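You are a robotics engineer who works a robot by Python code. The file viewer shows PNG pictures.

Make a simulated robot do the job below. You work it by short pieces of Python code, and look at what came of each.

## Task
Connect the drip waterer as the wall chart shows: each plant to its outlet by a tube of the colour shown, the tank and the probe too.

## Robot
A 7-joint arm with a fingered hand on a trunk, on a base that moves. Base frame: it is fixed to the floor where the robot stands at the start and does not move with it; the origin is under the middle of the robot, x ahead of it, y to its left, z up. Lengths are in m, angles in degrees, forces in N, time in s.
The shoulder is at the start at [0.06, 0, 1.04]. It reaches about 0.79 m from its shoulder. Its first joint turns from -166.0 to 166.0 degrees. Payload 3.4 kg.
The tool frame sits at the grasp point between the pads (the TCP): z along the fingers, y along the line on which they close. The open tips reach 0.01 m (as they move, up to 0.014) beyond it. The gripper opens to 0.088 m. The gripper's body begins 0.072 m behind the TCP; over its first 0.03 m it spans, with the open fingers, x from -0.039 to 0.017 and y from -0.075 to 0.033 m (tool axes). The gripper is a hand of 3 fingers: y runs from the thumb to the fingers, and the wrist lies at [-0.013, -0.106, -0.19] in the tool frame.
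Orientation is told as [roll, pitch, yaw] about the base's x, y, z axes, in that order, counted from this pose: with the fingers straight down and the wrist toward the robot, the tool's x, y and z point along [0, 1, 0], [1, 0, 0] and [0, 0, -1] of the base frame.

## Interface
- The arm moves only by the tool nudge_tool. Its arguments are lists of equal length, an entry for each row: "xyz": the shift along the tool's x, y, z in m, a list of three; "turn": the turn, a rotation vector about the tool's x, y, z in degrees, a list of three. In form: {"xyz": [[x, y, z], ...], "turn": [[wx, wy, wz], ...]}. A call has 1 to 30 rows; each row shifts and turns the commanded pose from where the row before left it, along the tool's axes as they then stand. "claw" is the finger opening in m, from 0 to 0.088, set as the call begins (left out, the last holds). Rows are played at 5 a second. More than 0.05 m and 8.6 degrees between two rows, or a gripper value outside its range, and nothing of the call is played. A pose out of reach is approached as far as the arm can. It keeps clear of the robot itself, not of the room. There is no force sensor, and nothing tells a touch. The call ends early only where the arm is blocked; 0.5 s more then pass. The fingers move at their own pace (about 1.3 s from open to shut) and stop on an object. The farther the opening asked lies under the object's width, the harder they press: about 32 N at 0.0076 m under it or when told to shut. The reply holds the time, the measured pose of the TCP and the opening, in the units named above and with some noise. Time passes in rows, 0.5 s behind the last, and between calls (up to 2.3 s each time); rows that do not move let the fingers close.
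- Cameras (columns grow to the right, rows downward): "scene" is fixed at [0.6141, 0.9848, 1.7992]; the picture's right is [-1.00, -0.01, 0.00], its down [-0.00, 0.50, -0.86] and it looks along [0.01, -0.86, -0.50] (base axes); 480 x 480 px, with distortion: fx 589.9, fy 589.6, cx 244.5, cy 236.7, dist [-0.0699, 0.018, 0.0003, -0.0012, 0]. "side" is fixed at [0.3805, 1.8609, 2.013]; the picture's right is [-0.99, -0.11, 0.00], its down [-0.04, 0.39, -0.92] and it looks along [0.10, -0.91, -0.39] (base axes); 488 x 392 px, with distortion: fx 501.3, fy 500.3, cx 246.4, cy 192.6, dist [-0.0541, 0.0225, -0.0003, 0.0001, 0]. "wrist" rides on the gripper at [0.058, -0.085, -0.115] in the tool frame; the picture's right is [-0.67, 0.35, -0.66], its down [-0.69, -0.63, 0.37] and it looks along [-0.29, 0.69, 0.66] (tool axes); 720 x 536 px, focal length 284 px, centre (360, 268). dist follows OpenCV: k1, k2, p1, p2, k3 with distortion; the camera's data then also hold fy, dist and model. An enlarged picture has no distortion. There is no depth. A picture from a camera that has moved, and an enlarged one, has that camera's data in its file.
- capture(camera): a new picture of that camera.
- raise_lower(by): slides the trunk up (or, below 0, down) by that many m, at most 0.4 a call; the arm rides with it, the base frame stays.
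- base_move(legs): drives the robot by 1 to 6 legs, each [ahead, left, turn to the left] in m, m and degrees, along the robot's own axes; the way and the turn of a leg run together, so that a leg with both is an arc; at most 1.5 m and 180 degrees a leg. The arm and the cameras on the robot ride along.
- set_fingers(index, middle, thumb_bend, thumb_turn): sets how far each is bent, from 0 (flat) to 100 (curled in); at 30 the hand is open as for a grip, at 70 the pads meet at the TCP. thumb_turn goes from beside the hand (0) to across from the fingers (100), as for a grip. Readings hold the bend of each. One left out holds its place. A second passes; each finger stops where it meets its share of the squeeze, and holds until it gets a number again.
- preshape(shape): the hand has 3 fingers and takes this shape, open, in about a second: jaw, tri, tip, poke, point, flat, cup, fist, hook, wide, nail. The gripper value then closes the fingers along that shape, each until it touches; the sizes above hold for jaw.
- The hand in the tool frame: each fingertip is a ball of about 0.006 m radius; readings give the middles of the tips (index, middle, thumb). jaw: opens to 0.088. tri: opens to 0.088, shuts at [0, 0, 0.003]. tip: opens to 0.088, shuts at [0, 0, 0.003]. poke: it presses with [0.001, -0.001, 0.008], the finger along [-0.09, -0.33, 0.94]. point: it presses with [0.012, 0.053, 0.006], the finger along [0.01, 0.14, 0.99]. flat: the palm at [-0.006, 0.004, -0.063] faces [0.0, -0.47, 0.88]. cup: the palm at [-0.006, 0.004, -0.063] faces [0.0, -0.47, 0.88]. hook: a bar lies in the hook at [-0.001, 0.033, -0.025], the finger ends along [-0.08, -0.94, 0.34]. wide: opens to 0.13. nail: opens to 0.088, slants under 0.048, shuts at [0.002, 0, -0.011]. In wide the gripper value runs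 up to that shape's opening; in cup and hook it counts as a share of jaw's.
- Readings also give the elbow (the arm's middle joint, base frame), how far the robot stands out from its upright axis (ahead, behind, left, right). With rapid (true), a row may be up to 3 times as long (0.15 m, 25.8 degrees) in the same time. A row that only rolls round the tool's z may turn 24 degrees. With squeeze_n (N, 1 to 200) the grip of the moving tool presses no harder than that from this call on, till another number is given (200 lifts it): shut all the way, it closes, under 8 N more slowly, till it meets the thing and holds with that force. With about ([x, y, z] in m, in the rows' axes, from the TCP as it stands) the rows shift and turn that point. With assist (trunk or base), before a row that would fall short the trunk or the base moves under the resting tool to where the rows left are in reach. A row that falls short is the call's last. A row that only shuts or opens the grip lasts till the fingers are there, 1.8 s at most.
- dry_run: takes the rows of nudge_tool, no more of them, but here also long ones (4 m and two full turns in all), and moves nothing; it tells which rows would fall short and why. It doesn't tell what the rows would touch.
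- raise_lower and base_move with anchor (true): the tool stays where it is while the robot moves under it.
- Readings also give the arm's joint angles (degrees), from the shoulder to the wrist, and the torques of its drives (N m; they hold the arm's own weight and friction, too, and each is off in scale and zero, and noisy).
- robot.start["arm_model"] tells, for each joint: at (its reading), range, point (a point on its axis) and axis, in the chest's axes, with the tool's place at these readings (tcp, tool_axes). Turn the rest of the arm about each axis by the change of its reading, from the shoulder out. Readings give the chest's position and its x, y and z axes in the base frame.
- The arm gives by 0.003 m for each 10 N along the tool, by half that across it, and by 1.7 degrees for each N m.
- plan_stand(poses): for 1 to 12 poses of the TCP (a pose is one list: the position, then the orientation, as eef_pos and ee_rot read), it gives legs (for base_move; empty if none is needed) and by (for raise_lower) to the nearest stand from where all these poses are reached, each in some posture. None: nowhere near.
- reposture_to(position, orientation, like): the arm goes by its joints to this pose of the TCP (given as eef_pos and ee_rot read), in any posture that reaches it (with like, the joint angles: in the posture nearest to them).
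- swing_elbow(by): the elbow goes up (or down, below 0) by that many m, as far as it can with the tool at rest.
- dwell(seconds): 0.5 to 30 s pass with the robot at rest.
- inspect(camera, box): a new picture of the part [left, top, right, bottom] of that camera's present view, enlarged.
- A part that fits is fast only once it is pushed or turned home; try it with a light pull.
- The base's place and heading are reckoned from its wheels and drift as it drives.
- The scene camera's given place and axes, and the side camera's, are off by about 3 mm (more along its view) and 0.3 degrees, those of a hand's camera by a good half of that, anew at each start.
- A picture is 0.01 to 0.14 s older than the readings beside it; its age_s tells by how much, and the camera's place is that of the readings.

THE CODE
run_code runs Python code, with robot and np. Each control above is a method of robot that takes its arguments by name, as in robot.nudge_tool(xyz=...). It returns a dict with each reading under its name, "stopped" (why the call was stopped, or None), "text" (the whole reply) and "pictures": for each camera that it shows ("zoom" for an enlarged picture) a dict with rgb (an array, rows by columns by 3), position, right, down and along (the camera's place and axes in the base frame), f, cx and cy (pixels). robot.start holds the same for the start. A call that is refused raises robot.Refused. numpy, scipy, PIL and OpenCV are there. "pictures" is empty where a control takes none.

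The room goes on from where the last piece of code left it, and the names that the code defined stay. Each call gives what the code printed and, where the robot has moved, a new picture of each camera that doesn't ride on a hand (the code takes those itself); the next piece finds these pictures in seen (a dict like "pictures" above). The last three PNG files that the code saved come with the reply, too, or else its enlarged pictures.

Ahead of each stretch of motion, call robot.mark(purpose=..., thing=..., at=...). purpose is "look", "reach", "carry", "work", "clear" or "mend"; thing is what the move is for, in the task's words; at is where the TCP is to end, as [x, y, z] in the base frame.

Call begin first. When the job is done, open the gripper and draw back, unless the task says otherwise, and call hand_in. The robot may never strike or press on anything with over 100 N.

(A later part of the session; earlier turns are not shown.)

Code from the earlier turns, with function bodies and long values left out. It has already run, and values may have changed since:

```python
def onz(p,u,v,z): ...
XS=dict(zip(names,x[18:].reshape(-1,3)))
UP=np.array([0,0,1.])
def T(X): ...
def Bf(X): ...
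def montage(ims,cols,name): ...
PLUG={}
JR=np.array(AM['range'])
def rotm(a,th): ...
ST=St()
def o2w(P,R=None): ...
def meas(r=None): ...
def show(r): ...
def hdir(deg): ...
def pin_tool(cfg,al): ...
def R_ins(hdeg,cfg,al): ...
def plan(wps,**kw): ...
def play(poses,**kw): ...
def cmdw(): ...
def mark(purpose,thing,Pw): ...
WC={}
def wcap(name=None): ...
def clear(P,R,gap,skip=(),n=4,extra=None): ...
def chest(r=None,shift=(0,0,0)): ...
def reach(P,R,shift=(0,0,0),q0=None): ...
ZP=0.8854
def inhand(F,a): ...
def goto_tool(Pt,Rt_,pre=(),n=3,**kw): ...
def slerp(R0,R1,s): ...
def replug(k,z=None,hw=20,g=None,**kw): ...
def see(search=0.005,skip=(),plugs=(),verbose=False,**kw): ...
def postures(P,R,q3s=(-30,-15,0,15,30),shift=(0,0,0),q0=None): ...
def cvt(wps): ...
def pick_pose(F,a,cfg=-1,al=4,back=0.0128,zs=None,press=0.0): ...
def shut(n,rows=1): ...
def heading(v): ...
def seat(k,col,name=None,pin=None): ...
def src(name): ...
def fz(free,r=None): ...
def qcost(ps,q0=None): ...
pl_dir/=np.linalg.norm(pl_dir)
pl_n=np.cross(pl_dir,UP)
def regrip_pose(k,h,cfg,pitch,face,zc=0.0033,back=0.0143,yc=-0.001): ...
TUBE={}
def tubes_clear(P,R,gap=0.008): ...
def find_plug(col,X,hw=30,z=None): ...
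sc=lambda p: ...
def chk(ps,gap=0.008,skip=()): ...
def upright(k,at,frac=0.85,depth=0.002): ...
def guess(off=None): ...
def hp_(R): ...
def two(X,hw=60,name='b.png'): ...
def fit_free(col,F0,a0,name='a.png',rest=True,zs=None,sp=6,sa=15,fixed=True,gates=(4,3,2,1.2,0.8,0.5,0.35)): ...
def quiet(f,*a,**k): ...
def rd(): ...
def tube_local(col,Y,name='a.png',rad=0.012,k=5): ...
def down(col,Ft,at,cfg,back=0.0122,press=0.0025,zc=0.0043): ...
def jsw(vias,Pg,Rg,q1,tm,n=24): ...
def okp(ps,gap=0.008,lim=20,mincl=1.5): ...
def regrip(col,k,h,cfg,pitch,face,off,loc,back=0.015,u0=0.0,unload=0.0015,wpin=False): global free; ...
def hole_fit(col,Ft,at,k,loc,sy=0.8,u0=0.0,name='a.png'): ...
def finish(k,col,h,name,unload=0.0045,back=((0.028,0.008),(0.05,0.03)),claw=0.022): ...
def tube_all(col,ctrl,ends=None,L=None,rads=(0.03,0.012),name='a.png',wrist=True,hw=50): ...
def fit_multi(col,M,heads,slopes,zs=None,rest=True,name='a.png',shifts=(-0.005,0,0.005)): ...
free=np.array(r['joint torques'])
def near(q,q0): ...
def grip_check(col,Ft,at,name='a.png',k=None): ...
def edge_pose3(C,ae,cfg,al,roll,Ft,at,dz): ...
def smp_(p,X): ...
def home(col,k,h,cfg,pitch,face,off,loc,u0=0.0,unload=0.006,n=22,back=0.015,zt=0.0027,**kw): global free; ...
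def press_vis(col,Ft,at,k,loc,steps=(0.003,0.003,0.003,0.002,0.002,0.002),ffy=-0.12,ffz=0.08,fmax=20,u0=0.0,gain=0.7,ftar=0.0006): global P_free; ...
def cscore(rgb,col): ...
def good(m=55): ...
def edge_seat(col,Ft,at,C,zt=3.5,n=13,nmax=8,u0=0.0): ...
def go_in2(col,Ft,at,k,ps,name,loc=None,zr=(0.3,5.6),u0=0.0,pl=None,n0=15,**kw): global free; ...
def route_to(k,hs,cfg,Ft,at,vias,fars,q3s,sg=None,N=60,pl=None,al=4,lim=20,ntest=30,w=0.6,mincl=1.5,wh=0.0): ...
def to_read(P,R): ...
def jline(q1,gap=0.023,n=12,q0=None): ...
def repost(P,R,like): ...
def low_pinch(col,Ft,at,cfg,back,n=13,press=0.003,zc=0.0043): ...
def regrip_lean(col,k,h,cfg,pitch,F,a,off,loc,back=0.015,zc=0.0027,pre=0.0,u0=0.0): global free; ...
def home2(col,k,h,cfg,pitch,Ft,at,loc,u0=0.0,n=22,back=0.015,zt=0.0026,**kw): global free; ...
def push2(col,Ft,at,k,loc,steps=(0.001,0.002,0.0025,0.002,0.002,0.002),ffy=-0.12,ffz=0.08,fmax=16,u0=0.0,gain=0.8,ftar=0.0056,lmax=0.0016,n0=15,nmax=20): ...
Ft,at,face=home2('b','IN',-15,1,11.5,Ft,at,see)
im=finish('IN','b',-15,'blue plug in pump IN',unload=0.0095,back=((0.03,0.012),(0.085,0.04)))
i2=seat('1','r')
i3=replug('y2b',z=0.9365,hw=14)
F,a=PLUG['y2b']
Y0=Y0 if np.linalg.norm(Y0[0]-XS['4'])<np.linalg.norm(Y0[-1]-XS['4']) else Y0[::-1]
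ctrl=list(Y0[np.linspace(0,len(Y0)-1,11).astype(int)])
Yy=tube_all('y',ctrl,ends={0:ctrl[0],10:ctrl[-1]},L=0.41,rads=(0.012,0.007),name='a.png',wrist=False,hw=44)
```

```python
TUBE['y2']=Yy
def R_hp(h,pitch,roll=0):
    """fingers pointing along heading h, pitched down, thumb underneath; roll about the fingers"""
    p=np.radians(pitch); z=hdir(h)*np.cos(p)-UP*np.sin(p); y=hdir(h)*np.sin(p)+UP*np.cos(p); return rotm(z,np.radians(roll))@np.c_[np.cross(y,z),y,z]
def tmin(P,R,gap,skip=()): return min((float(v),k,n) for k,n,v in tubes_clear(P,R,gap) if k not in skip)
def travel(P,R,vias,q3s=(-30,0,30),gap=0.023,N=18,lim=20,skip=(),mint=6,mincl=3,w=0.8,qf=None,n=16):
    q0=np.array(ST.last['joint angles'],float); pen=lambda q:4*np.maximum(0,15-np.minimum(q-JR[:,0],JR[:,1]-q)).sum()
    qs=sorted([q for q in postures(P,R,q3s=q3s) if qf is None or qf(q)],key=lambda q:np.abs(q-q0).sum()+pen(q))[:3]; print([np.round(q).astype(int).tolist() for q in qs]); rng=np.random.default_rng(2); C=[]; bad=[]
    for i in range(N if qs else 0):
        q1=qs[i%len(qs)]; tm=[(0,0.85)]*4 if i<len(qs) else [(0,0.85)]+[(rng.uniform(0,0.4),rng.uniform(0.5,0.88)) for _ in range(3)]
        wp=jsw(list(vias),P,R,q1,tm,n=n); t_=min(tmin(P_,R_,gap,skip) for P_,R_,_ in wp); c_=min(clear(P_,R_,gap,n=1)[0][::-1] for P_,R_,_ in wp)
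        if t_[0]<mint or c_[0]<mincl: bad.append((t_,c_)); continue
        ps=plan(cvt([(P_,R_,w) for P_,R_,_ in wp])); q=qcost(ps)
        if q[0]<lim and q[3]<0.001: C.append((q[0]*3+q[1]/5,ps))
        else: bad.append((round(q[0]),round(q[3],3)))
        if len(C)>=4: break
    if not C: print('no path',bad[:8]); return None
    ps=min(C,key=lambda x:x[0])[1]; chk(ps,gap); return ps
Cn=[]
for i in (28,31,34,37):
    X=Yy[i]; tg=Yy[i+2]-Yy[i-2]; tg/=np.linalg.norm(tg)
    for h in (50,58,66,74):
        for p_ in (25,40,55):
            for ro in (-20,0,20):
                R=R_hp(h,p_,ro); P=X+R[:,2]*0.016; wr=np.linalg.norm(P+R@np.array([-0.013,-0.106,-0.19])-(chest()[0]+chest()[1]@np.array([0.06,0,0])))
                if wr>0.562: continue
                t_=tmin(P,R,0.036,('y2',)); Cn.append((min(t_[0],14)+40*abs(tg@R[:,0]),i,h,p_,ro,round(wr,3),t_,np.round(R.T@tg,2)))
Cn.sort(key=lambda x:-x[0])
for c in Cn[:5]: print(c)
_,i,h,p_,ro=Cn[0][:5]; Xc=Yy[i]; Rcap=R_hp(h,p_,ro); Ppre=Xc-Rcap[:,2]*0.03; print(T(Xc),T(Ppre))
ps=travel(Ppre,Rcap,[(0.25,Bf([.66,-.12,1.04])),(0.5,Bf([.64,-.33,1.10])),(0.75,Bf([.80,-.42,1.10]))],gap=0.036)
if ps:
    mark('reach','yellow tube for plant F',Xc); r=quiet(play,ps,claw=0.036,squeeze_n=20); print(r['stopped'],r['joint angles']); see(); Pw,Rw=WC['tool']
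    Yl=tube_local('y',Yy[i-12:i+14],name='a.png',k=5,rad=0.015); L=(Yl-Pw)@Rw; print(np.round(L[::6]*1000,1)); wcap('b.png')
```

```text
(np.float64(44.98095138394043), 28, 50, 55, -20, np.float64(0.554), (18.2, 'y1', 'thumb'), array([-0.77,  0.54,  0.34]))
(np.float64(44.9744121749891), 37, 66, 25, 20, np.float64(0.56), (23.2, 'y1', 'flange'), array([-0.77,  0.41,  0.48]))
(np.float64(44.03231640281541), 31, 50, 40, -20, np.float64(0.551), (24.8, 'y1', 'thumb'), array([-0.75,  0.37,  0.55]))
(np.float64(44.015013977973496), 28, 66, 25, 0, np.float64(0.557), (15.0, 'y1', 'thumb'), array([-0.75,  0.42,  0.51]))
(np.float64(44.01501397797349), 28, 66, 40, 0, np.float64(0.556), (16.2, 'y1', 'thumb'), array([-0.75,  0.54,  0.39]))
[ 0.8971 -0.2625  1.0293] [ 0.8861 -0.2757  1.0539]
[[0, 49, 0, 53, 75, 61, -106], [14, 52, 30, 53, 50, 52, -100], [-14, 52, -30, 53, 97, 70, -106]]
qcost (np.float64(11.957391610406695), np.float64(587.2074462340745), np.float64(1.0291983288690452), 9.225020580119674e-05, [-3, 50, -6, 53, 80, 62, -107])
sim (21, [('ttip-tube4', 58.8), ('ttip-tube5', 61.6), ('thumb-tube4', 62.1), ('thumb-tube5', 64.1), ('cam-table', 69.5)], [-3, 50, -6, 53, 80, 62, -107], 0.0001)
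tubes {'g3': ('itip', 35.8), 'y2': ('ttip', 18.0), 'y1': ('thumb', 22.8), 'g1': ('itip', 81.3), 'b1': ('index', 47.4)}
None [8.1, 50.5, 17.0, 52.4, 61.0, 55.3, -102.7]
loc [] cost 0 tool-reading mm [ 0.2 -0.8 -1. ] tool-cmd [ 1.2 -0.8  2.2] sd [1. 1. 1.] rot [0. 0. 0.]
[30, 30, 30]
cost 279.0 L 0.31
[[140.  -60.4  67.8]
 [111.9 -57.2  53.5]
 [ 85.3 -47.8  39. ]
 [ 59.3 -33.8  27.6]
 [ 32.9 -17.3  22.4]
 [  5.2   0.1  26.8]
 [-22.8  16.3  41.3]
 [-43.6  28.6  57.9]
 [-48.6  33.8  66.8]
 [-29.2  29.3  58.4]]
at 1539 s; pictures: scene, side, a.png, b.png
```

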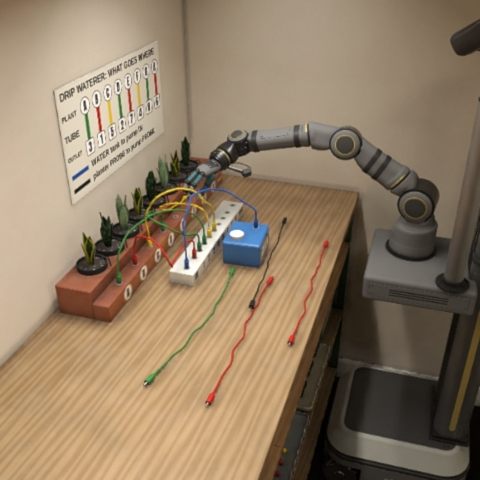

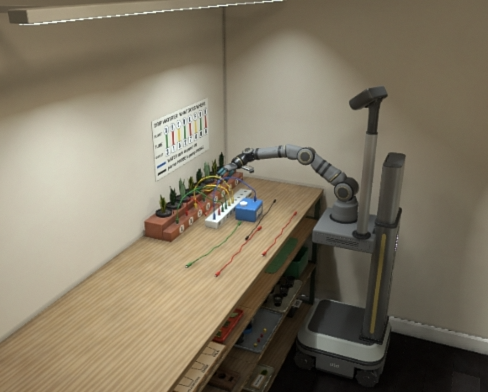

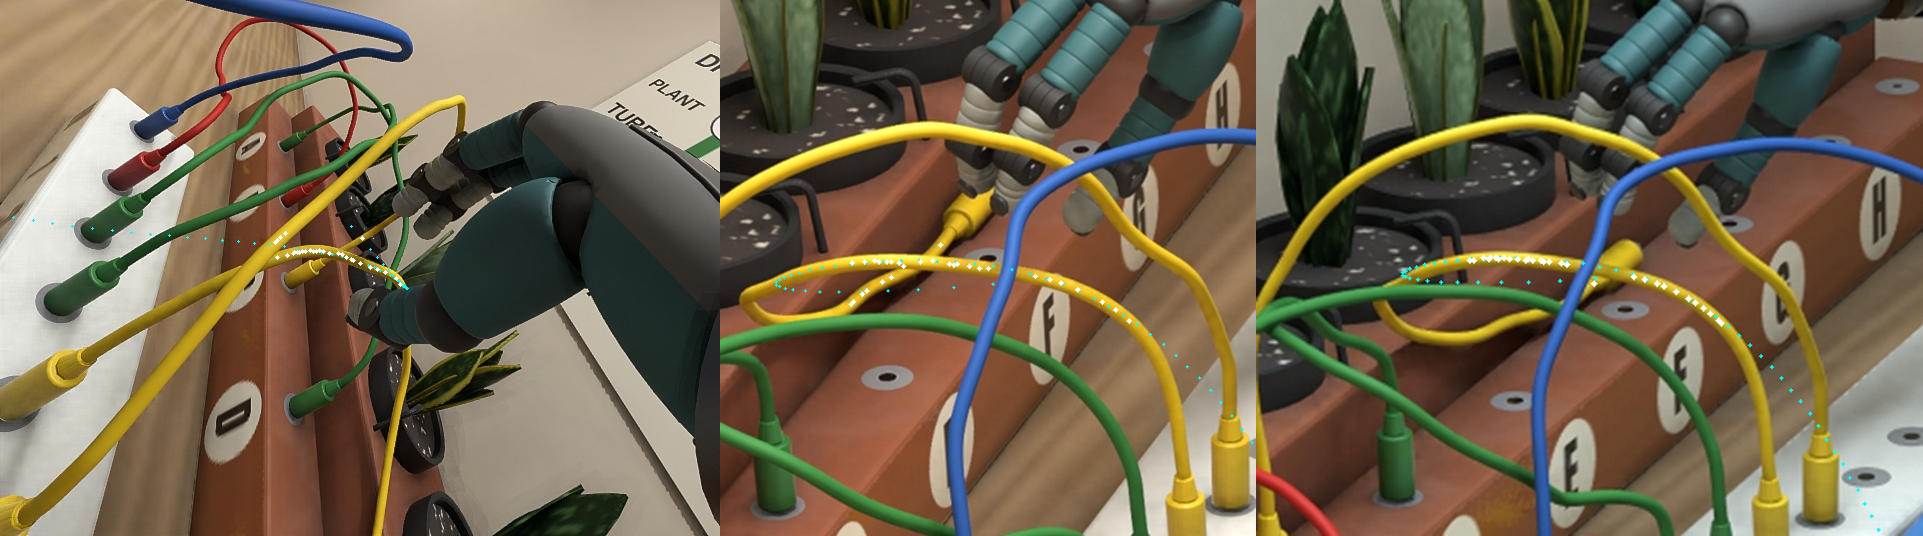

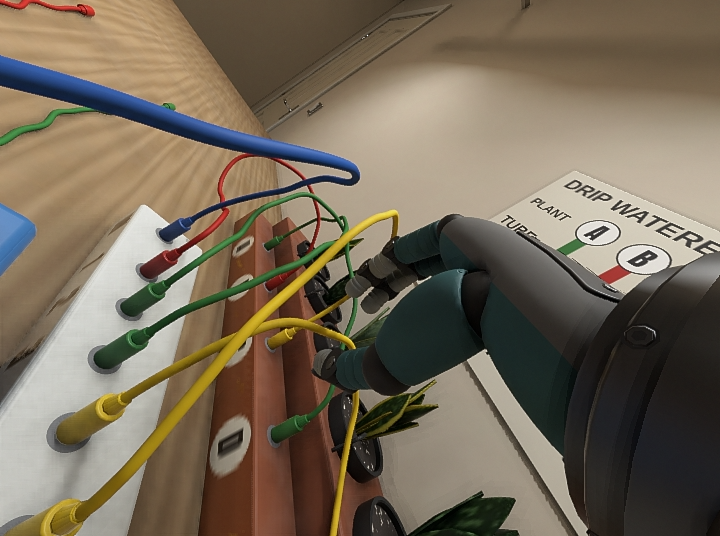

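```python
Pw,Rw=WC['tool']; P0=Pw+Rw@np.array([0,0.003,0.049]); print(tubes_clear(P0,Rw,0.036),tubes_clear(P0,Rw,0.002))
wp=[(Bf([.905,-.325,1.035]),Rw,4),(Bf([.905,-.42,1.02]),R_hp(36,55,-12),5),(Bf([.885,-.52,.985]),R_hp(15,55,-4),5),(Bf([.862,-.60,.945]),R_hp(0,55,0),5)]
print([(tmin(P,R,0.004,('y2',)),clear(P,R,0.004,n=1),reach(P,R)[0]) for P,R,_ in wp])
if tmin(P0,Rw,0.036,('y2',))[0]>1:
    r=quiet(goto_tool,P0,Rw,n=4); r=quiet(shut,8); quiet(guess); wcap('c.png'); print(r['fingertips'])
    ps=plan(cvt(wp))
    if okp(ps,0.004):
        mark('carry','yellow tube for plant F',wp[-1][0]); r=quiet(play,ps); print(r['stopped']); quiet(guess); two(Bf([.90,-.48,.96]),50,'b.png'); wcap('a.png')
```

```text
[('g3', 'index', np.float64(20.7)), ('y2', 'thumb', np.float64(11.3)), ('y1', 'thumb', np.float64(19.7)), ('g1', 'itip', np.float64(40.0)), ('b1', 'index', np.float64(50.2))] [('g3', 'index', np.float64(21.9)), ('y2', 'thumb', np.float64(4.9)), ('y1', 'thumb', np.float64(19.6)), ('g1', 'itip', np.float64(48.6)), ('b1', 'index', np.float64(50.2))]
[((50.7, 'y1', 'itip'), [('thumb-tube5', 64.3)], np.float64(0.559)), ((103.8, 'y1', 'itip'), [('mid-pots', 86.5)], np.float64(0.516)), ((178.3, 'b1', 'cam'), [('ttip-pump', 50.4)], np.float64(0.454)), ((206.2, 'b1', 'cam'), [('mtip-table', 61.9)], np.float64(0.426))]
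[[0.0048, 0.0034, 0.0028], [-0.0083, 0.0011, 0.0022], [0.0002, -0.0032, 0.0015]]
qcost (np.float64(8.089495047789413), np.float64(313.7496554980057), np.float64(26.68132843877106), 5.962110938583491e-05, [36, 37, 17, 99, 139, 29, -160])
sim (21, [('ttip-pump', 43.8), ('thumb-pump', 46.3), ('thumb-tube4', 49.8), ('itip-pump', 50.3), ('thumb-tube5', 55.5)], [36, 37, 17, 99, 139, 29, -160], 0.0001)
tubes {'g3': ('index', 25.8), 'y2': ('index', -6.2), 'y1': ('thumb', 21.0), 'g1': ('itip', 55.1), 'b1': ('index', 54.3)}
None
at 1547 s; pictures: scene, side, c.png, b.png, a.png
```

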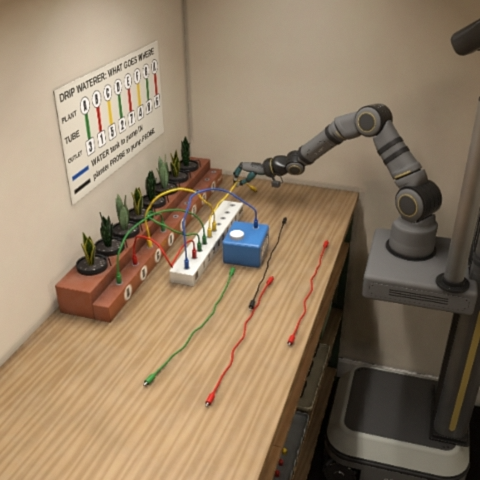

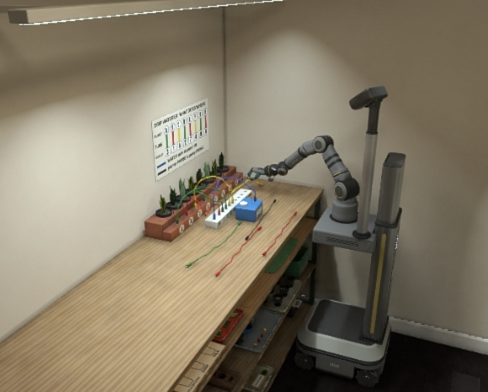

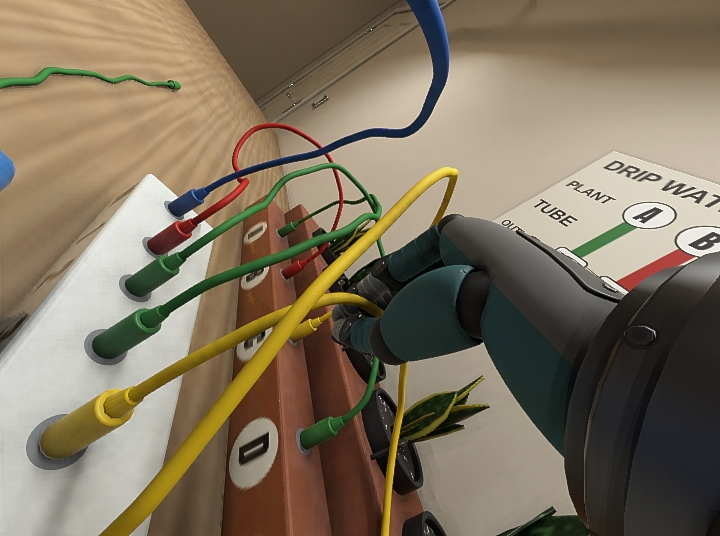

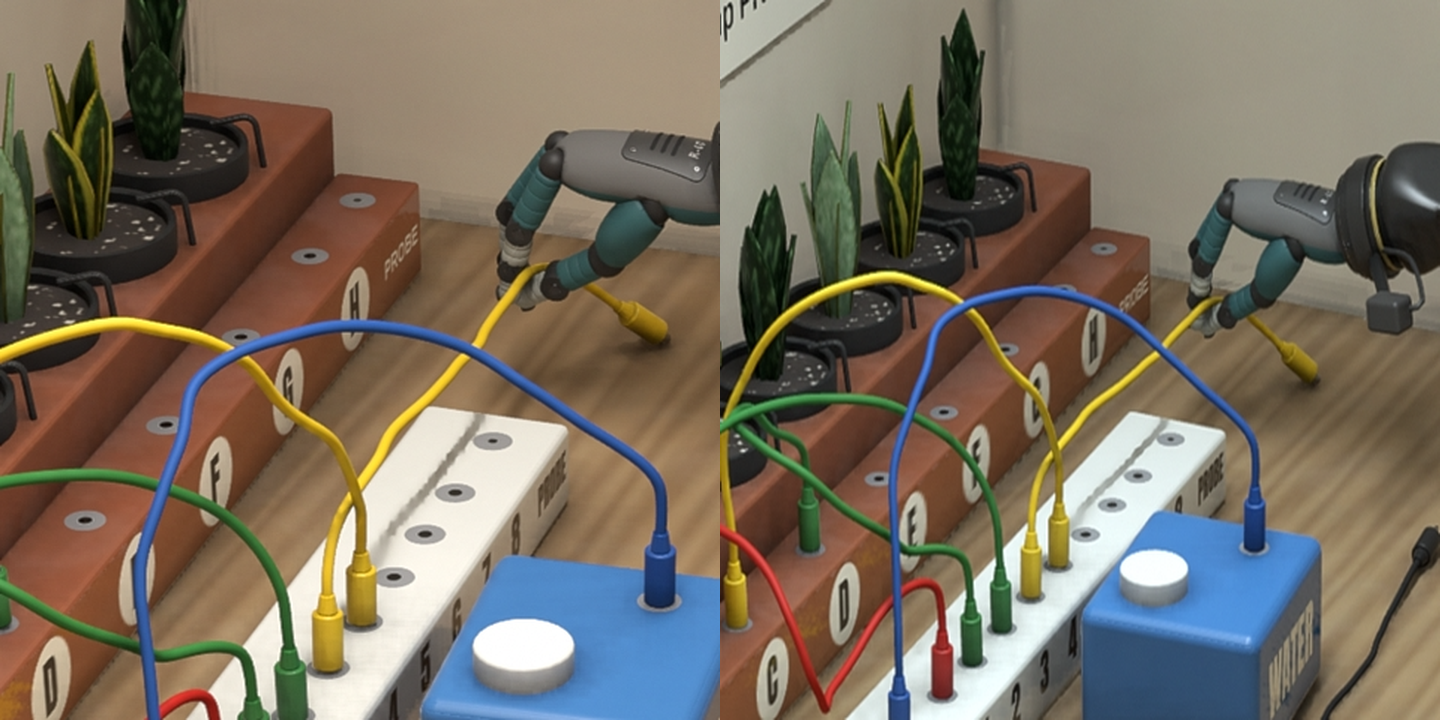

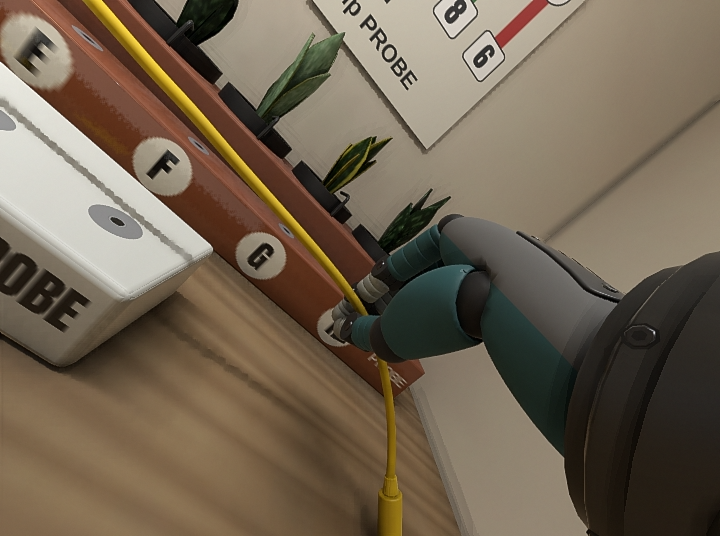

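```python
R1=R_hp(-10,68,0); R2=R_hp(-20,80,0); P1=Bf([.805,-.575,.912])
ps=plan(cvt([(Bf([.835,-.59,.93]),slerp(WC['tool'][1],R1,0.5),3),(P1,R1,3)]))
if okp(ps,0.004):
    r=quiet(play,ps); quiet(guess); mark('clear','yellow tube for plant F',Bf([.78,-.62,.97]))
    r=quiet(play,plan(cvt([(P1,R1,3),(P1-R1[:,2]*0.045,R1,3),(Bf([.775,-.60,.985]),R2,3)])),claw=0.04,squeeze_n=20); print(r['joint angles']); quiet(guess); two(Bf([.82,-.56,.92]),46,'b.png'); wcap('a.png')
```

```text
qcost (np.float64(4.431318142480734), np.float64(98.71378015569553), np.float64(18.950023276728622), 0.00027224377605358405, [18, 27, 2, 112, 164, 19, -169])
sim (8, [('mtip-table', 26.9), ('mid-table', 34.9), ('index-pump', 42.6), ('itip-pump', 43.3), ('thumb-pump', 52.5)], [17, 27, 1, 112, 164, 19, -169], 0.0001)
tubes {'g3': ('cam', 275.3), 'y2': ('index', 179.5), 'y1': ('cam', 214.3), 'g1': ('cam', 312.8), 'b1': ('cam', 160.0)}
[50.0, 18.6, 37.9, 105.6, 132.6, -16.5, -138.3]
at 1553 s; pictures: scene, side, b.png, a.png
```

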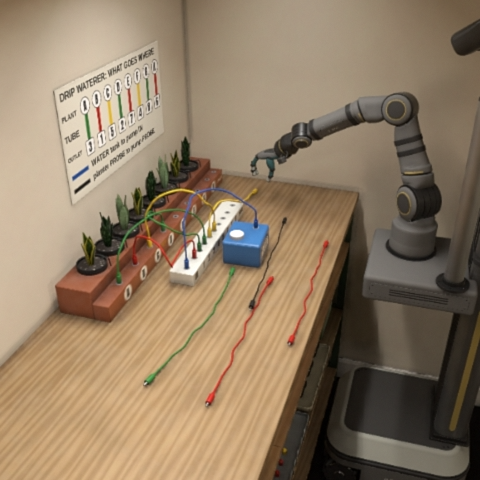

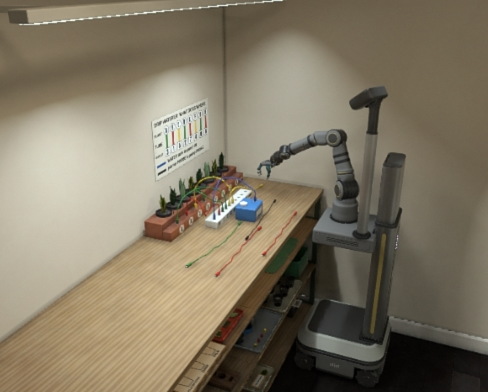

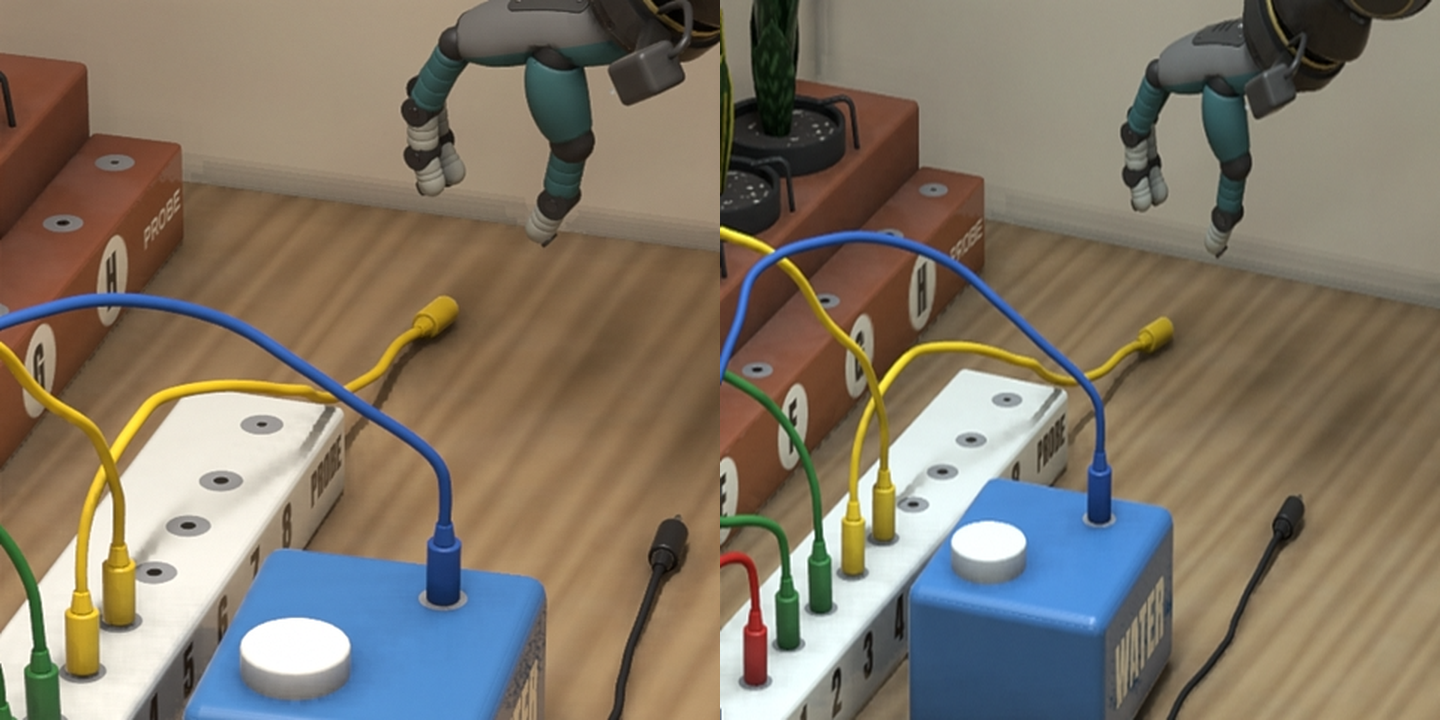

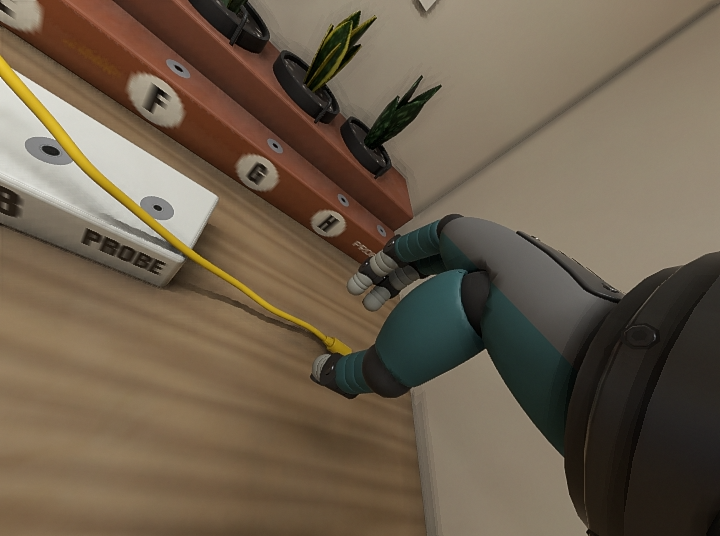

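```python
see(); FOFF=WC['tool'][0]-cmdw()[0]; sp_=sc(robot.capture(camera='scene')['pictures']['scene']); M=find_plug('y',onz(sp_,255,191,ZP),10,None); print(T(M))
F,a=fit_multi('y',M,(-125,-110),(0,10)); PLUG['y2b']=(F,a); TUBE.pop('y2')
def needpitch(k,h,cfg,face=0.004,back=0.0125):
    for p_ in np.arange(0,20,1.0):
        P,R=regrip_pose(k,h,cfg,p_,face,back=back); c=[x for x in clear(P,R,0.008,n=8) if not(x[0].split('-')[0] in('mid','mtip','index','itip') and x[0].split('-')[1] in('ledge','pump') and x[1]>-2.5)]
        if c[0][1]>1: break
    return h,p_,float(reach(P,R)[0]),c[0][0],float(tmin(P,R,0.008)[0])
for k,cfg,hs in (('F',-1,(45,55,62,68,74)),('E',-1,(38,45,52,60)),('E',1,(5,15)),('G',-1,(25,35,45,55)),('G',1,(-30,-15,0)),('H',-1,(5,15,25,40)),('H',1,(-40,-25,-12)),('PP',-1,(-10,0,10,20)),('PP',1,(-50,-38)),('5',-1,(35,42,50,60)),('6',-1,(20,35,50)),('6',1,(18,25,32)),('7',1,(5,15,25)),('8',1,(0,12,25)),('PR',1,(-10,5,20))):
    print(k,cfg,[needpitch(k,h,cfg) for h in hs])
Pk,Rk=pick_pose(F,a,cfg=-1,al=2,back=0.012); print([np.round(q).astype(int).tolist() for q in postures(Pk+UP*0.022,Rk,q3s=(-30,0,30))],heading(pl_dir),heading(pl_n)); print(src('slope_pose'))
```

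```text
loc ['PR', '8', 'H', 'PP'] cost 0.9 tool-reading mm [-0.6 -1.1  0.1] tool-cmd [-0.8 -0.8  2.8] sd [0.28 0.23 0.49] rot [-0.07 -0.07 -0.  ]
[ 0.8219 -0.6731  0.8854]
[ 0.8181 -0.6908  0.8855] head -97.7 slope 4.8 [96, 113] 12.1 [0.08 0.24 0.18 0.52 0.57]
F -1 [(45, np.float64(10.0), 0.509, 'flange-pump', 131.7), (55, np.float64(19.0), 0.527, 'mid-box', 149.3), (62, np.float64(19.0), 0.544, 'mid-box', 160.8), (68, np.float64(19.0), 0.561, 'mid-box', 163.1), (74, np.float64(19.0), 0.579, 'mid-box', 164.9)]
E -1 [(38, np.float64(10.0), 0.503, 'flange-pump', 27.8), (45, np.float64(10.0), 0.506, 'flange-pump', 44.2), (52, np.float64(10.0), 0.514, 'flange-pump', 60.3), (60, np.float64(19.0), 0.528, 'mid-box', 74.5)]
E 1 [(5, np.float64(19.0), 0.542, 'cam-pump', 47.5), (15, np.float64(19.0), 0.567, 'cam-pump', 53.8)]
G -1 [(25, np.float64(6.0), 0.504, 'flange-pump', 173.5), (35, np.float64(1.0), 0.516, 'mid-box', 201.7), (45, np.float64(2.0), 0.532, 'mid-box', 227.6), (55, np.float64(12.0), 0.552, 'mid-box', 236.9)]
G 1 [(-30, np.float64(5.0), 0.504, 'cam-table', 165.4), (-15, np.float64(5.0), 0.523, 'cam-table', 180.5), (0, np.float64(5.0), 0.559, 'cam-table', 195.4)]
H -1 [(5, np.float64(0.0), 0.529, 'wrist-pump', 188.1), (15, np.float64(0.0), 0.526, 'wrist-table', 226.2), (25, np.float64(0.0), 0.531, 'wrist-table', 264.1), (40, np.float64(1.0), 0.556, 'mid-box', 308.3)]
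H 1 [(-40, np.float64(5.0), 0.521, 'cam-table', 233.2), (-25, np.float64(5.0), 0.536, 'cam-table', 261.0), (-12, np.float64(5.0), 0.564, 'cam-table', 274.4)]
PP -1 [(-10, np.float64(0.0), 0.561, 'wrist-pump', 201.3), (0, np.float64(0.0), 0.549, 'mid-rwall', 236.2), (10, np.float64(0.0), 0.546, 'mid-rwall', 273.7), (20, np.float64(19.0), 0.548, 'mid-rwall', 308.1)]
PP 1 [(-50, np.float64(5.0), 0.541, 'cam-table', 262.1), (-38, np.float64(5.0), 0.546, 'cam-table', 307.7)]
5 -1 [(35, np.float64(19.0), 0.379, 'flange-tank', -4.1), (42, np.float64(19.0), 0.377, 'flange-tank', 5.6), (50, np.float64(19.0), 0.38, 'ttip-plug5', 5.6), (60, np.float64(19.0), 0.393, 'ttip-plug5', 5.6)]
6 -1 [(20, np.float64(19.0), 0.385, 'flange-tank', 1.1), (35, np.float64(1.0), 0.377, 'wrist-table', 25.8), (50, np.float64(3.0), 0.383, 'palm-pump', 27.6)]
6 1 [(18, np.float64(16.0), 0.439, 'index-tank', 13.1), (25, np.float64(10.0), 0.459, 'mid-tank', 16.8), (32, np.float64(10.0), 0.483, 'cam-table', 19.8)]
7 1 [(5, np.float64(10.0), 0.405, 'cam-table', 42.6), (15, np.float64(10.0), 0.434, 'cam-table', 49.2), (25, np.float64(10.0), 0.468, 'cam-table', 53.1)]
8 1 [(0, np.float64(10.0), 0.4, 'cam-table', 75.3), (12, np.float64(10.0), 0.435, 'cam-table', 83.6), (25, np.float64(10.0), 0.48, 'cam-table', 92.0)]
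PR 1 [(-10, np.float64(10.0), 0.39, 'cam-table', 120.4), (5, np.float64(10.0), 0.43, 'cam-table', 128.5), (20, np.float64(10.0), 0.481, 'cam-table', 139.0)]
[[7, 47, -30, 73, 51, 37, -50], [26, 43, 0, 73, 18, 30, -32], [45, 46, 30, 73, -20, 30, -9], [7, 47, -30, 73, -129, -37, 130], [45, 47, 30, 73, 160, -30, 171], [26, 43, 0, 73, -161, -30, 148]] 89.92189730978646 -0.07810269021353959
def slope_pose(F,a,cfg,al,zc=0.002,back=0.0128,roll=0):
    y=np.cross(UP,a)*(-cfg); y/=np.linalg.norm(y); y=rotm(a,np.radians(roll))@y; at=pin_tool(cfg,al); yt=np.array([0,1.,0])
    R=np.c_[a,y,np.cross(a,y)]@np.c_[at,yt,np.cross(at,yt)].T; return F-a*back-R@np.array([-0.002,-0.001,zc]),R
at 1553 s; pictures: a.png
```

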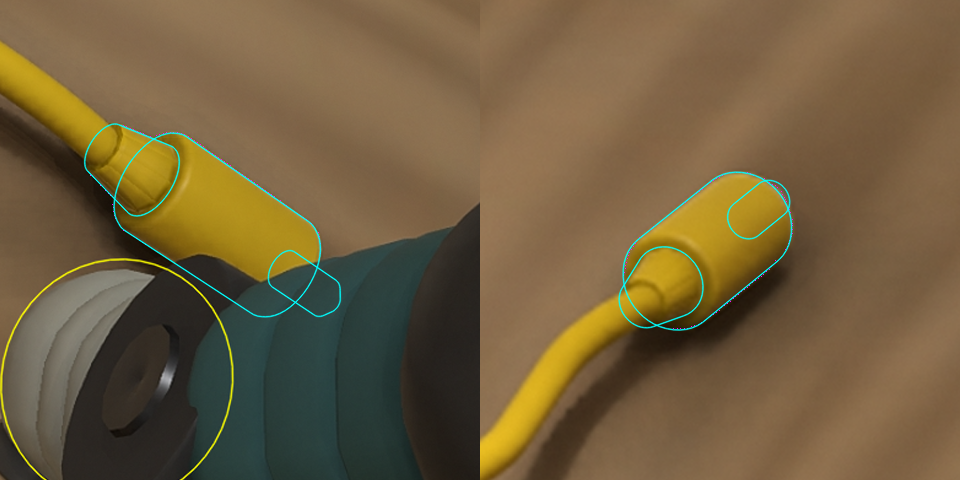

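```python
F,a=PLUG['y2b']; Pk,Rk=pick_pose(F,a,cfg=-1,al=3,back=0.012); q1=[q for q in postures(Pk+UP*0.05,Rk,q3s=(15,)) if q[5]>0][0]; o=jline(q1); print([x[0] for x in o[::2]],min((x[1] for x in o),key=lambda v:v[1]))
if min(x[1][1] for x in o)>10:
    mark('reach','yellow plug for plant F',Pk); r=repost(Pk+UP*0.05,Rk,q1); see(); FOFF=WC['tool'][0]-cmdw()[0]
    r=quiet(goto_tool,Pk+UP*0.022,Rk,n=3,claw=0.023,squeeze_n=20); quiet(see); F,a=fit_free('y',F,a,name='c.png'); PLUG['y2b']=(F,a); Ft,at=inhand(F,a); print(np.round(Ft*1000,1),np.round(at,3),T(WC['tool'][0]-cmdw()[0])*1000); FOFF=WC['tool'][0]-cmdw()[0]
    if WC['ne'][0]>55:
        zc=0.0043-max(0,((F-0.012*a)[2]-ZP))
        down('y',Ft,at,-1,back=0.012,press=0.0028,zc=zc); quiet(shut,7); quiet(shut,10); Pc,Rc=cmdw(); quiet(play,plan([(Pc+UP*0.006,Rc,2)])); quiet(play,plan([(Pc+UP*0.018+Bf([0,0.008,0]),Rc,2)]),claw=0.0,squeeze_n=13)
        Ft,at,z,al_=grip_check('y',np.array([-0.014,-0.0007,0.0055]),pin_tool(-1,5))
```

```text
[[0.77, -0.6, 0.99], [0.82, -0.62, 1.01], [0.85, -0.62, 1.03], [0.86, -0.62, 1.03], [0.86, -0.62, 1.01], [0.85, -0.64, 0.97], [0.82, -0.68, 0.94]] ('flange-rwall', 48.1)
reposture None [34.6, 41.5, 13.8, 71.5, 0.1, 32.7, -20.6] [ 1.6 -1.2  1. ]
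loc ['H', 'PP'] cost 0.7 tool-reading mm [-1.4 -0.9 -0.8] tool-cmd [-1.4 -0.9 -0.8] sd [0.69 0.56 0.63] rot [ 0.05 -0.02 -0.07]
[ 0.8168 -0.6874  0.8853] head -94.3 slope 10.0 [105, 39] 6.3 [0.08 0.17 0.17 0.72 0.67]
[-10.9   0.1  25.8] [-0.971  0.061  0.23 ] [-2.6669  0.6253 -2.3751]
down [ 0.8203 -0.6746  0.8911] [-1.2 -0.4  2. ] None
  t 1562.7 z 3.48 al 13.2 ay -0.15 face x -15.1 out [-1.9  1.4 -0.3] n [61, 52] gap 0.0052
at 1563 s; pictures: scene, side, c.png, a.png
```

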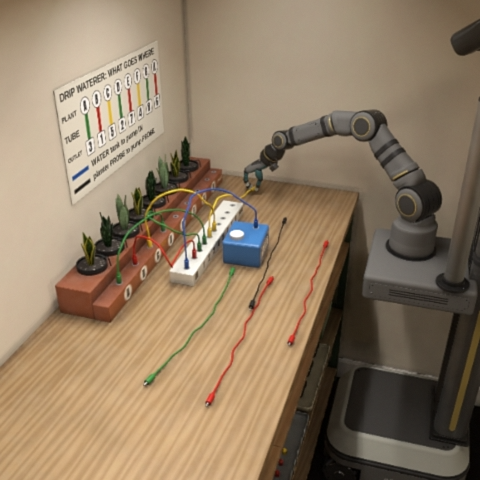

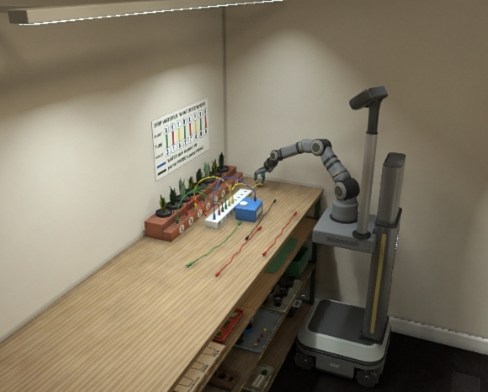

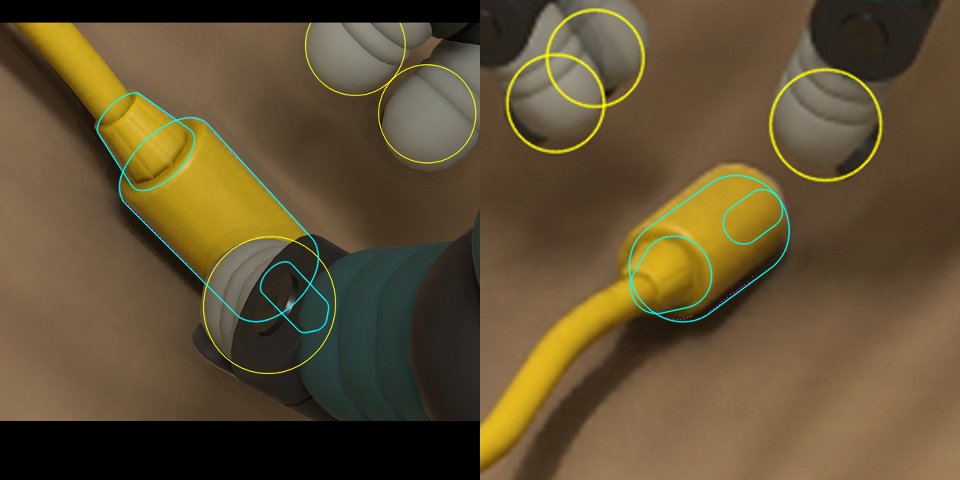

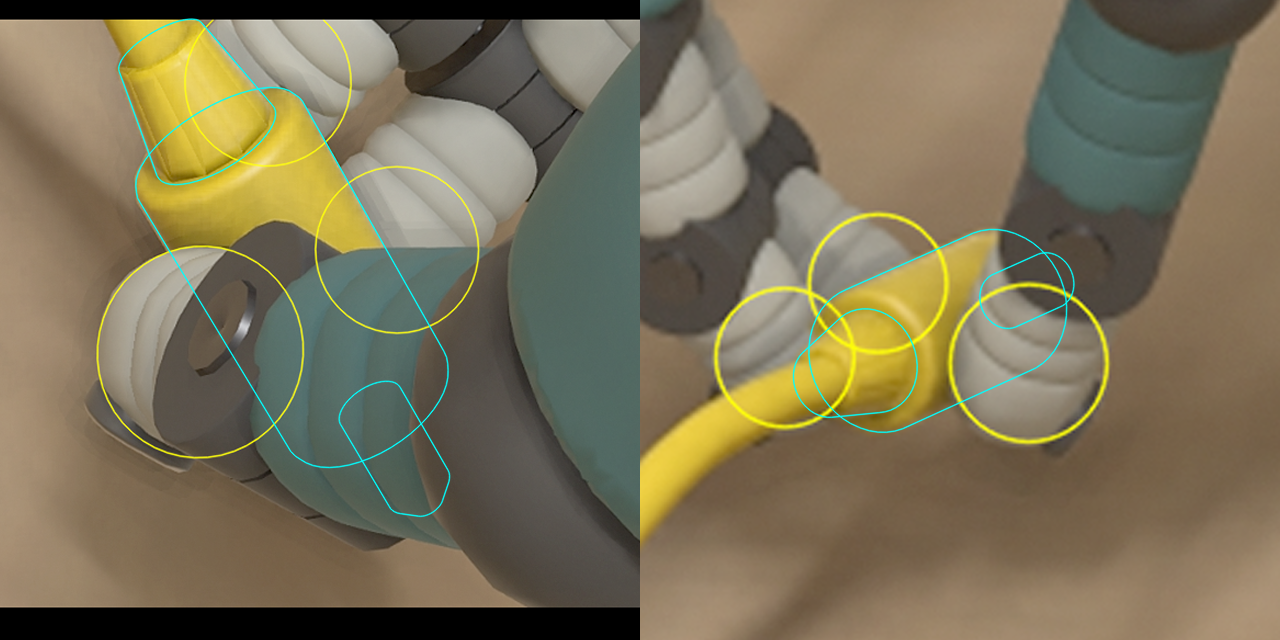

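```python
ps=route_to('F',(47,42,51),-1,Ft,at,[(0.22,Bf([.84,-.625,.955])),(0.55,Bf([.905,-.54,.99])),(0.86,Bf([.972,-.461,.977]))],[Bf([.85,-.45,ZP]),Bf([.86,-.33,ZP]),Bf([.87,-.28,ZP])],(0,25,-25),al=10)
if ps: Ft,at,face=go_in2('y',Ft,at,'F',ps,'yellow plug into plant F',n0=14,nmax=16,ftar=0.005); two(XS['F']+UP*0.015,14,'b.png')
```

```text
[(42, [21, 61, 25, 73, -17, -33, 66]), (47, [23, 62, 25, 70, -31, -32, 77]), (42, [5, 58, 0, 73, -15, -37, 86]), (51, [24, 64, 25, 67, 137, 31, -93]), (51, [23, 64, 25, 67, -43, -31, 87]), (51, [9, 61, 0, 67, 144, 38, -77])]
h 42 cost 0.83 rot 121 19.8 s end clear [('flange-pump', 1.6), ('mtip-ledge', 6.8), ('mid-box', 7.1)]
plug [(-102, 8), (-100, 6), (-98, 5), (-95, 2), (-97, 12), (-95, 24), (-92, 37), (-90, 50), (-88, 66), (-85, 81), (-72, 89), (-111, 90)]
out [0.28 0.26 0.23 0.19 0.21 0.23 0.24 0.24 0.2  0.14 0.11 0.11]
qcost (np.float64(7.776502135860806), np.float64(306.2791235288379), np.float64(2.7027668823761184), 3.706622152823424e-05, [41, 81, 66, 72, -14, -25, 21])
sim (21, [('mid-box', 4.6), ('mid-pots', 5.6), ('itip-box', 8.4), ('mtip-box', 8.8), ('itip-pots', 9.3)], [41, 81, 66, 72, -14, -25, 21], 0.0)
tubes {'g3': ('cam', 186.9), 'y1': ('cam', 115.8), 'g1': ('ttip', 170.7), 'b1': ('wrist', 142.8)}
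  tip [1.7  0.72 4.69] tilt [4.7 1.8] Mt [-3.3  0.8  4.3] al 17.7 [54, 104] 9.7 t-c [-2.6  0.3 -1.7] gap 0.0049
  tip [1.71 0.73 4.69] tilt [4.7 1.8] Mt [-3.3  0.8  4.3] al 17.7 [55, 104] 9.5 t-c [-2.7  0.3 -1.7] gap 0.0049
  tip [ 0.2  -0.41  1.28] tilt [-0.2  0.1] Mt [-3.2  0.3  4.1] al 17.6 [54, 110] 9.6 t-c [-1.8 -0.4 -3. ] gap 0.0048
  mouth [ 0.9803 -0.4509  0.955 ] [ 3.6 -0.2  0.6]
   face 8.0 tilt [-0.8 -0.6] Mt [-2.9 -0.2  3.3] al 16.7 [56, 108] 9.1
push 1.0 n 14.0 dz -1.0 [ 0.9792 -0.4505  0.954 ] force [7.4 0.2 0.7] tip x [ 5.  -8.7  0.6] pitch [18, 7] None
   face 7.4 tilt [1.2 0.2] Mt [-2.7 -0.2  3.4] al 18.8 [57, 107] 8.2
push 3.0 n 14.0 dz -1.4 [ 0.9806 -0.4504  0.9526] force [10.9 -0.3  2.2] tip x [ 5.  -8.7  0.6] pitch [18, 7] None
   face 6.2 tilt [-0.3 -0.9] Mt [-2.6 -0.1  3.3] al 17.2 [58, 107] 8.9
push 5.5 n 14.0 dz -0.7 [ 0.9809 -0.4507  0.9519] force [12.  -0.9  4.8] tip x [ 5.  -8.7  0.6] pitch [18, 6] None
   face 5.7 tilt [ 0.9 -1.6] Mt [-2.7  1.1  4.2] al 18.2 [57, 105] 9.9
push 7.5 n 14.0 dz -2.4 [ 0.9808 -0.4499  0.9495] force [14.7 -0.7  5.9] tip x [ 5.  -8.7  0.6] pitch [19, 7] None
   face 4.6 tilt [-0.  -0.1] Mt [-2.   0.1  2.9] al 18.8 [61, 110] 8.5
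at 1573 s; pictures: scene, side, a.png, b.png
```

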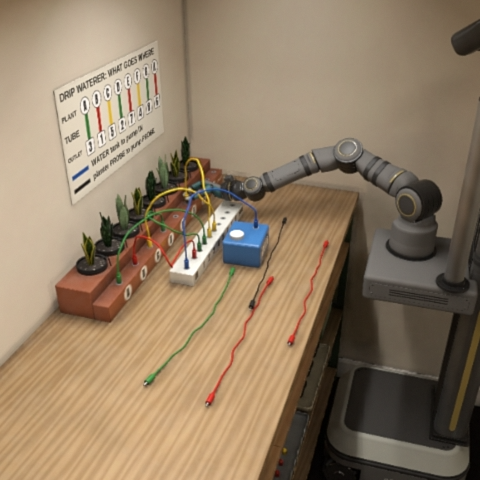

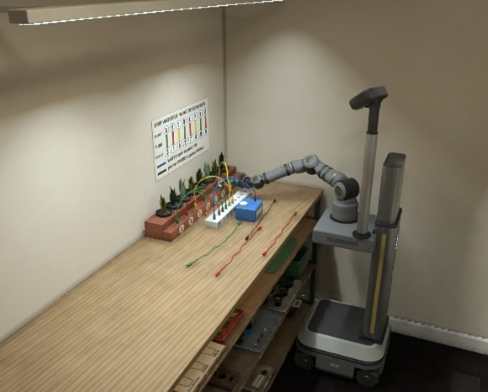

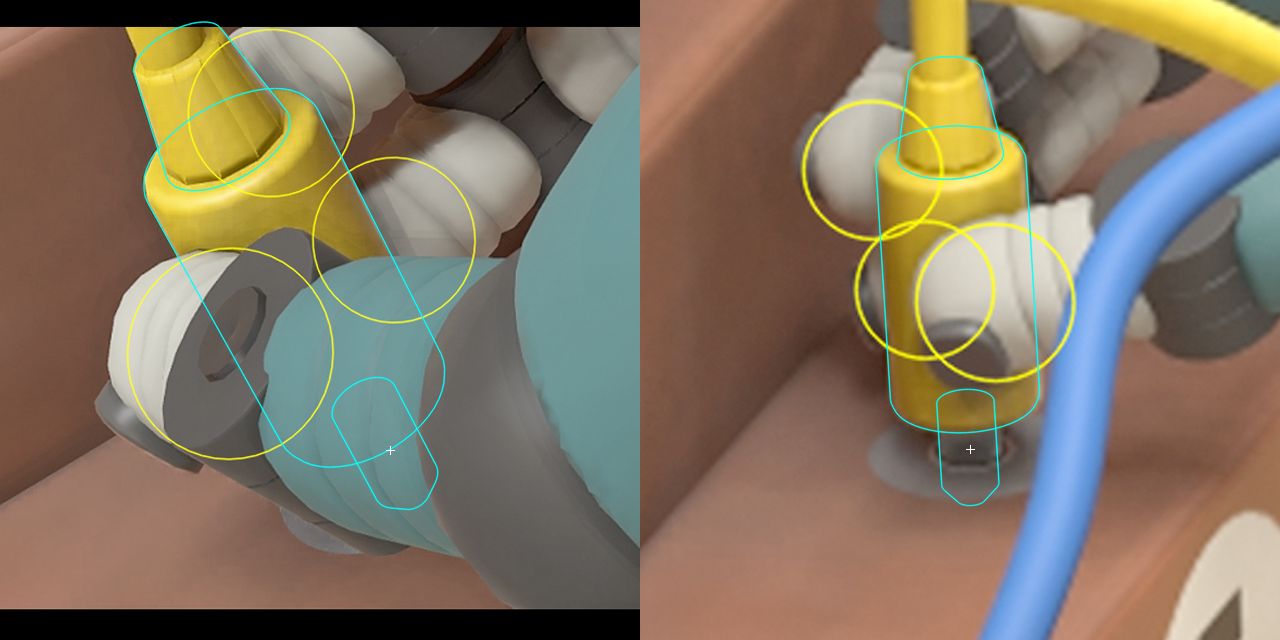

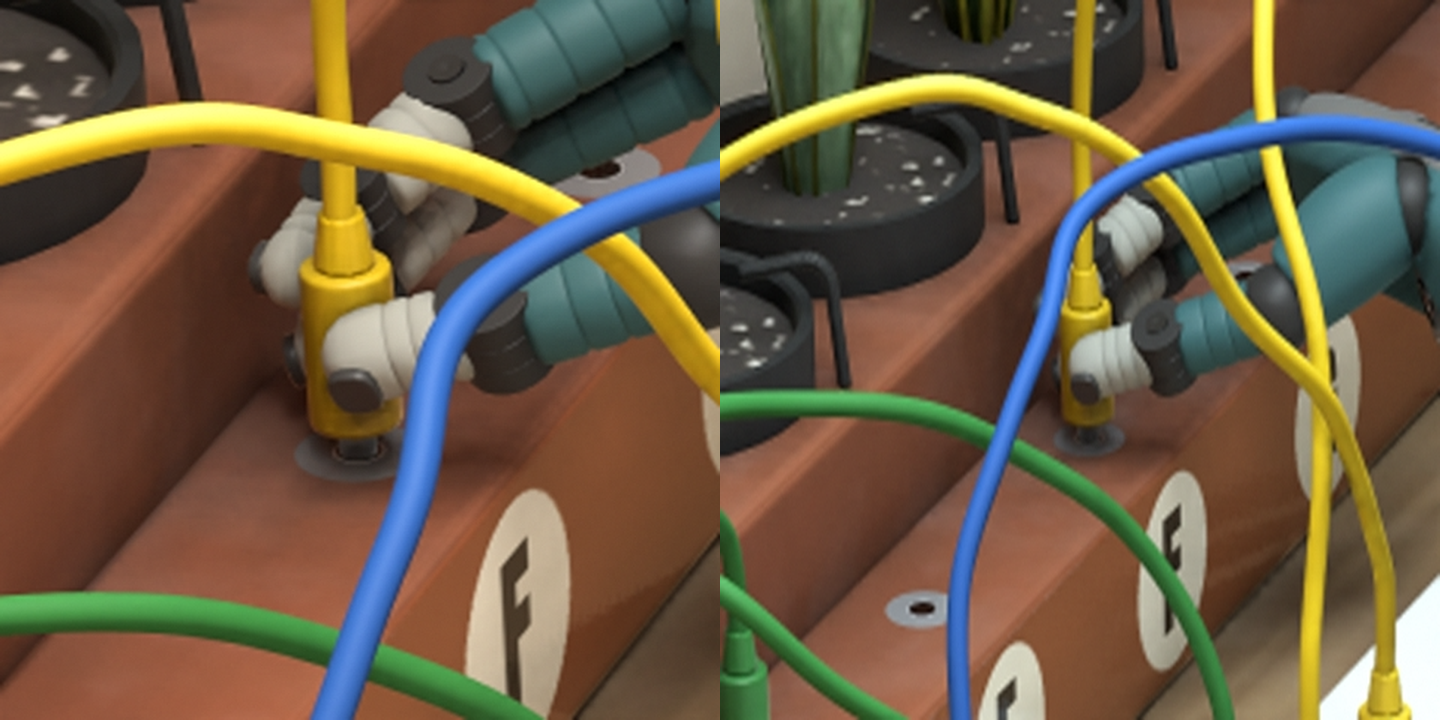

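```python
print(clear(*WC['tool'],0.008,n=3),ST.last['joint angles'])
def pick_h(k,hs,cfg,pitch,face=0.004,back=0.0145):
    for h in hs:
        P,R=regrip_pose(k,h,cfg,pitch,face,back=back); c1=clear(P,R,0.019,n=1)[0]; c2=[x for x in clear(P-UP*face,R,0.008,n=6) if not(x[0].split('-')[0] in('mid','mtip','index','itip') and x[0].split('-')[1] in('ledge','pump'))][0]; print(h,c1,c2)
        if c1[1]>1.5 and c2[1]>1: break
    return h
def home3(col,k,h,cfg,pitch,face,loc=see,u0=0.0,unload=0.005,back=0.0145,off=None,**kw):
    off=(WC['off0'] if off is None else off); Ft,at,e=regrip(col,k,h,cfg,pitch,face,off,loc,back=back,u0=u0,unload=unload); a=WC['tool'][1]@at
    if not(np.linalg.norm(e)<0.006 and good(50) and np.hypot(a[0],a[1])<0.17): print('HALT',e); return Ft,at,None
    return home2(col,k,h,cfg,pitch,Ft,at,loc,u0=u0,back=back,**kw)
hF=pick_h('F',(42,39,36,33),-1,11)
Ft,at,face=home3('y','F',hF,-1,11,0.0046,off=Bf([-0.002,-0.0003,-0.0025]),unload=0.004); two(XS['F']+UP*0.015,14,'b.png')
```

```text
[('mtip-ledge', 4.8), ('mid-box', 6.1), ('mid-ledge', 6.5)] [37.1, 73.7, 56.8, 71.3, -3.5, -22.6, 21.1]
42 ('mid-box', 3.9) ('flange-pump', 1.9)
  clear [('mid-ledge', 1.2), ('mtip-ledge', 1.5), ('flange-pump', 1.9)]
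  grip point [-2.1 -2.   1.9] face [0.1 0.3 4.4] tilt [-0.2 -0.5] [83, 114] 7.1 t-c [-0.3  0.3 -2.8]
   face 4.5 tilt [0.  2.2] Mt [-4.8 -0.   2.2] al 12.9 [64, 107] 6.3
   face 4.4 tilt [1.2 5.7] Mt [-6.   0.2  1.7] al 16.1 [48, 102] 5.6
push 3.0 dz -1.9 [ 0.9793 -0.4505  0.952 ] force [13.5 -0.9  3.9] tip x [ 2.8 -9.  -0.8] pitch [12, 0] None
   face 4.4 tilt [3.7 6. ] Mt [-4.9  1.2  0.8] al 18.5 [52, 101] 4.8
push 6.0 dz -0.7 [ 0.9815 -0.4497  0.9513] force [15.8 -1.5  8.9] tip x [ 4.1 -9.4  0.1] pitch [12, 0] None
   face 4.3 tilt [3.9 6.5] Mt [-5.   1.6  0.6] al 19.3 [45, 77] 5.7
push 9.0 dz 0.3 [ 0.9807 -0.4505  0.9516] force [23.6 -2.2 10.8] tip x [ 4.1 -9.2  0.6] pitch [13, 0] None
   face 4.2 tilt [4.3 6.9] Mt [-3.6  1.7 -0.4] al 20.7 [55, 81] 4.6
grip going -1.1
at 1583 s; pictures: scene, side, a.png, b.png
```

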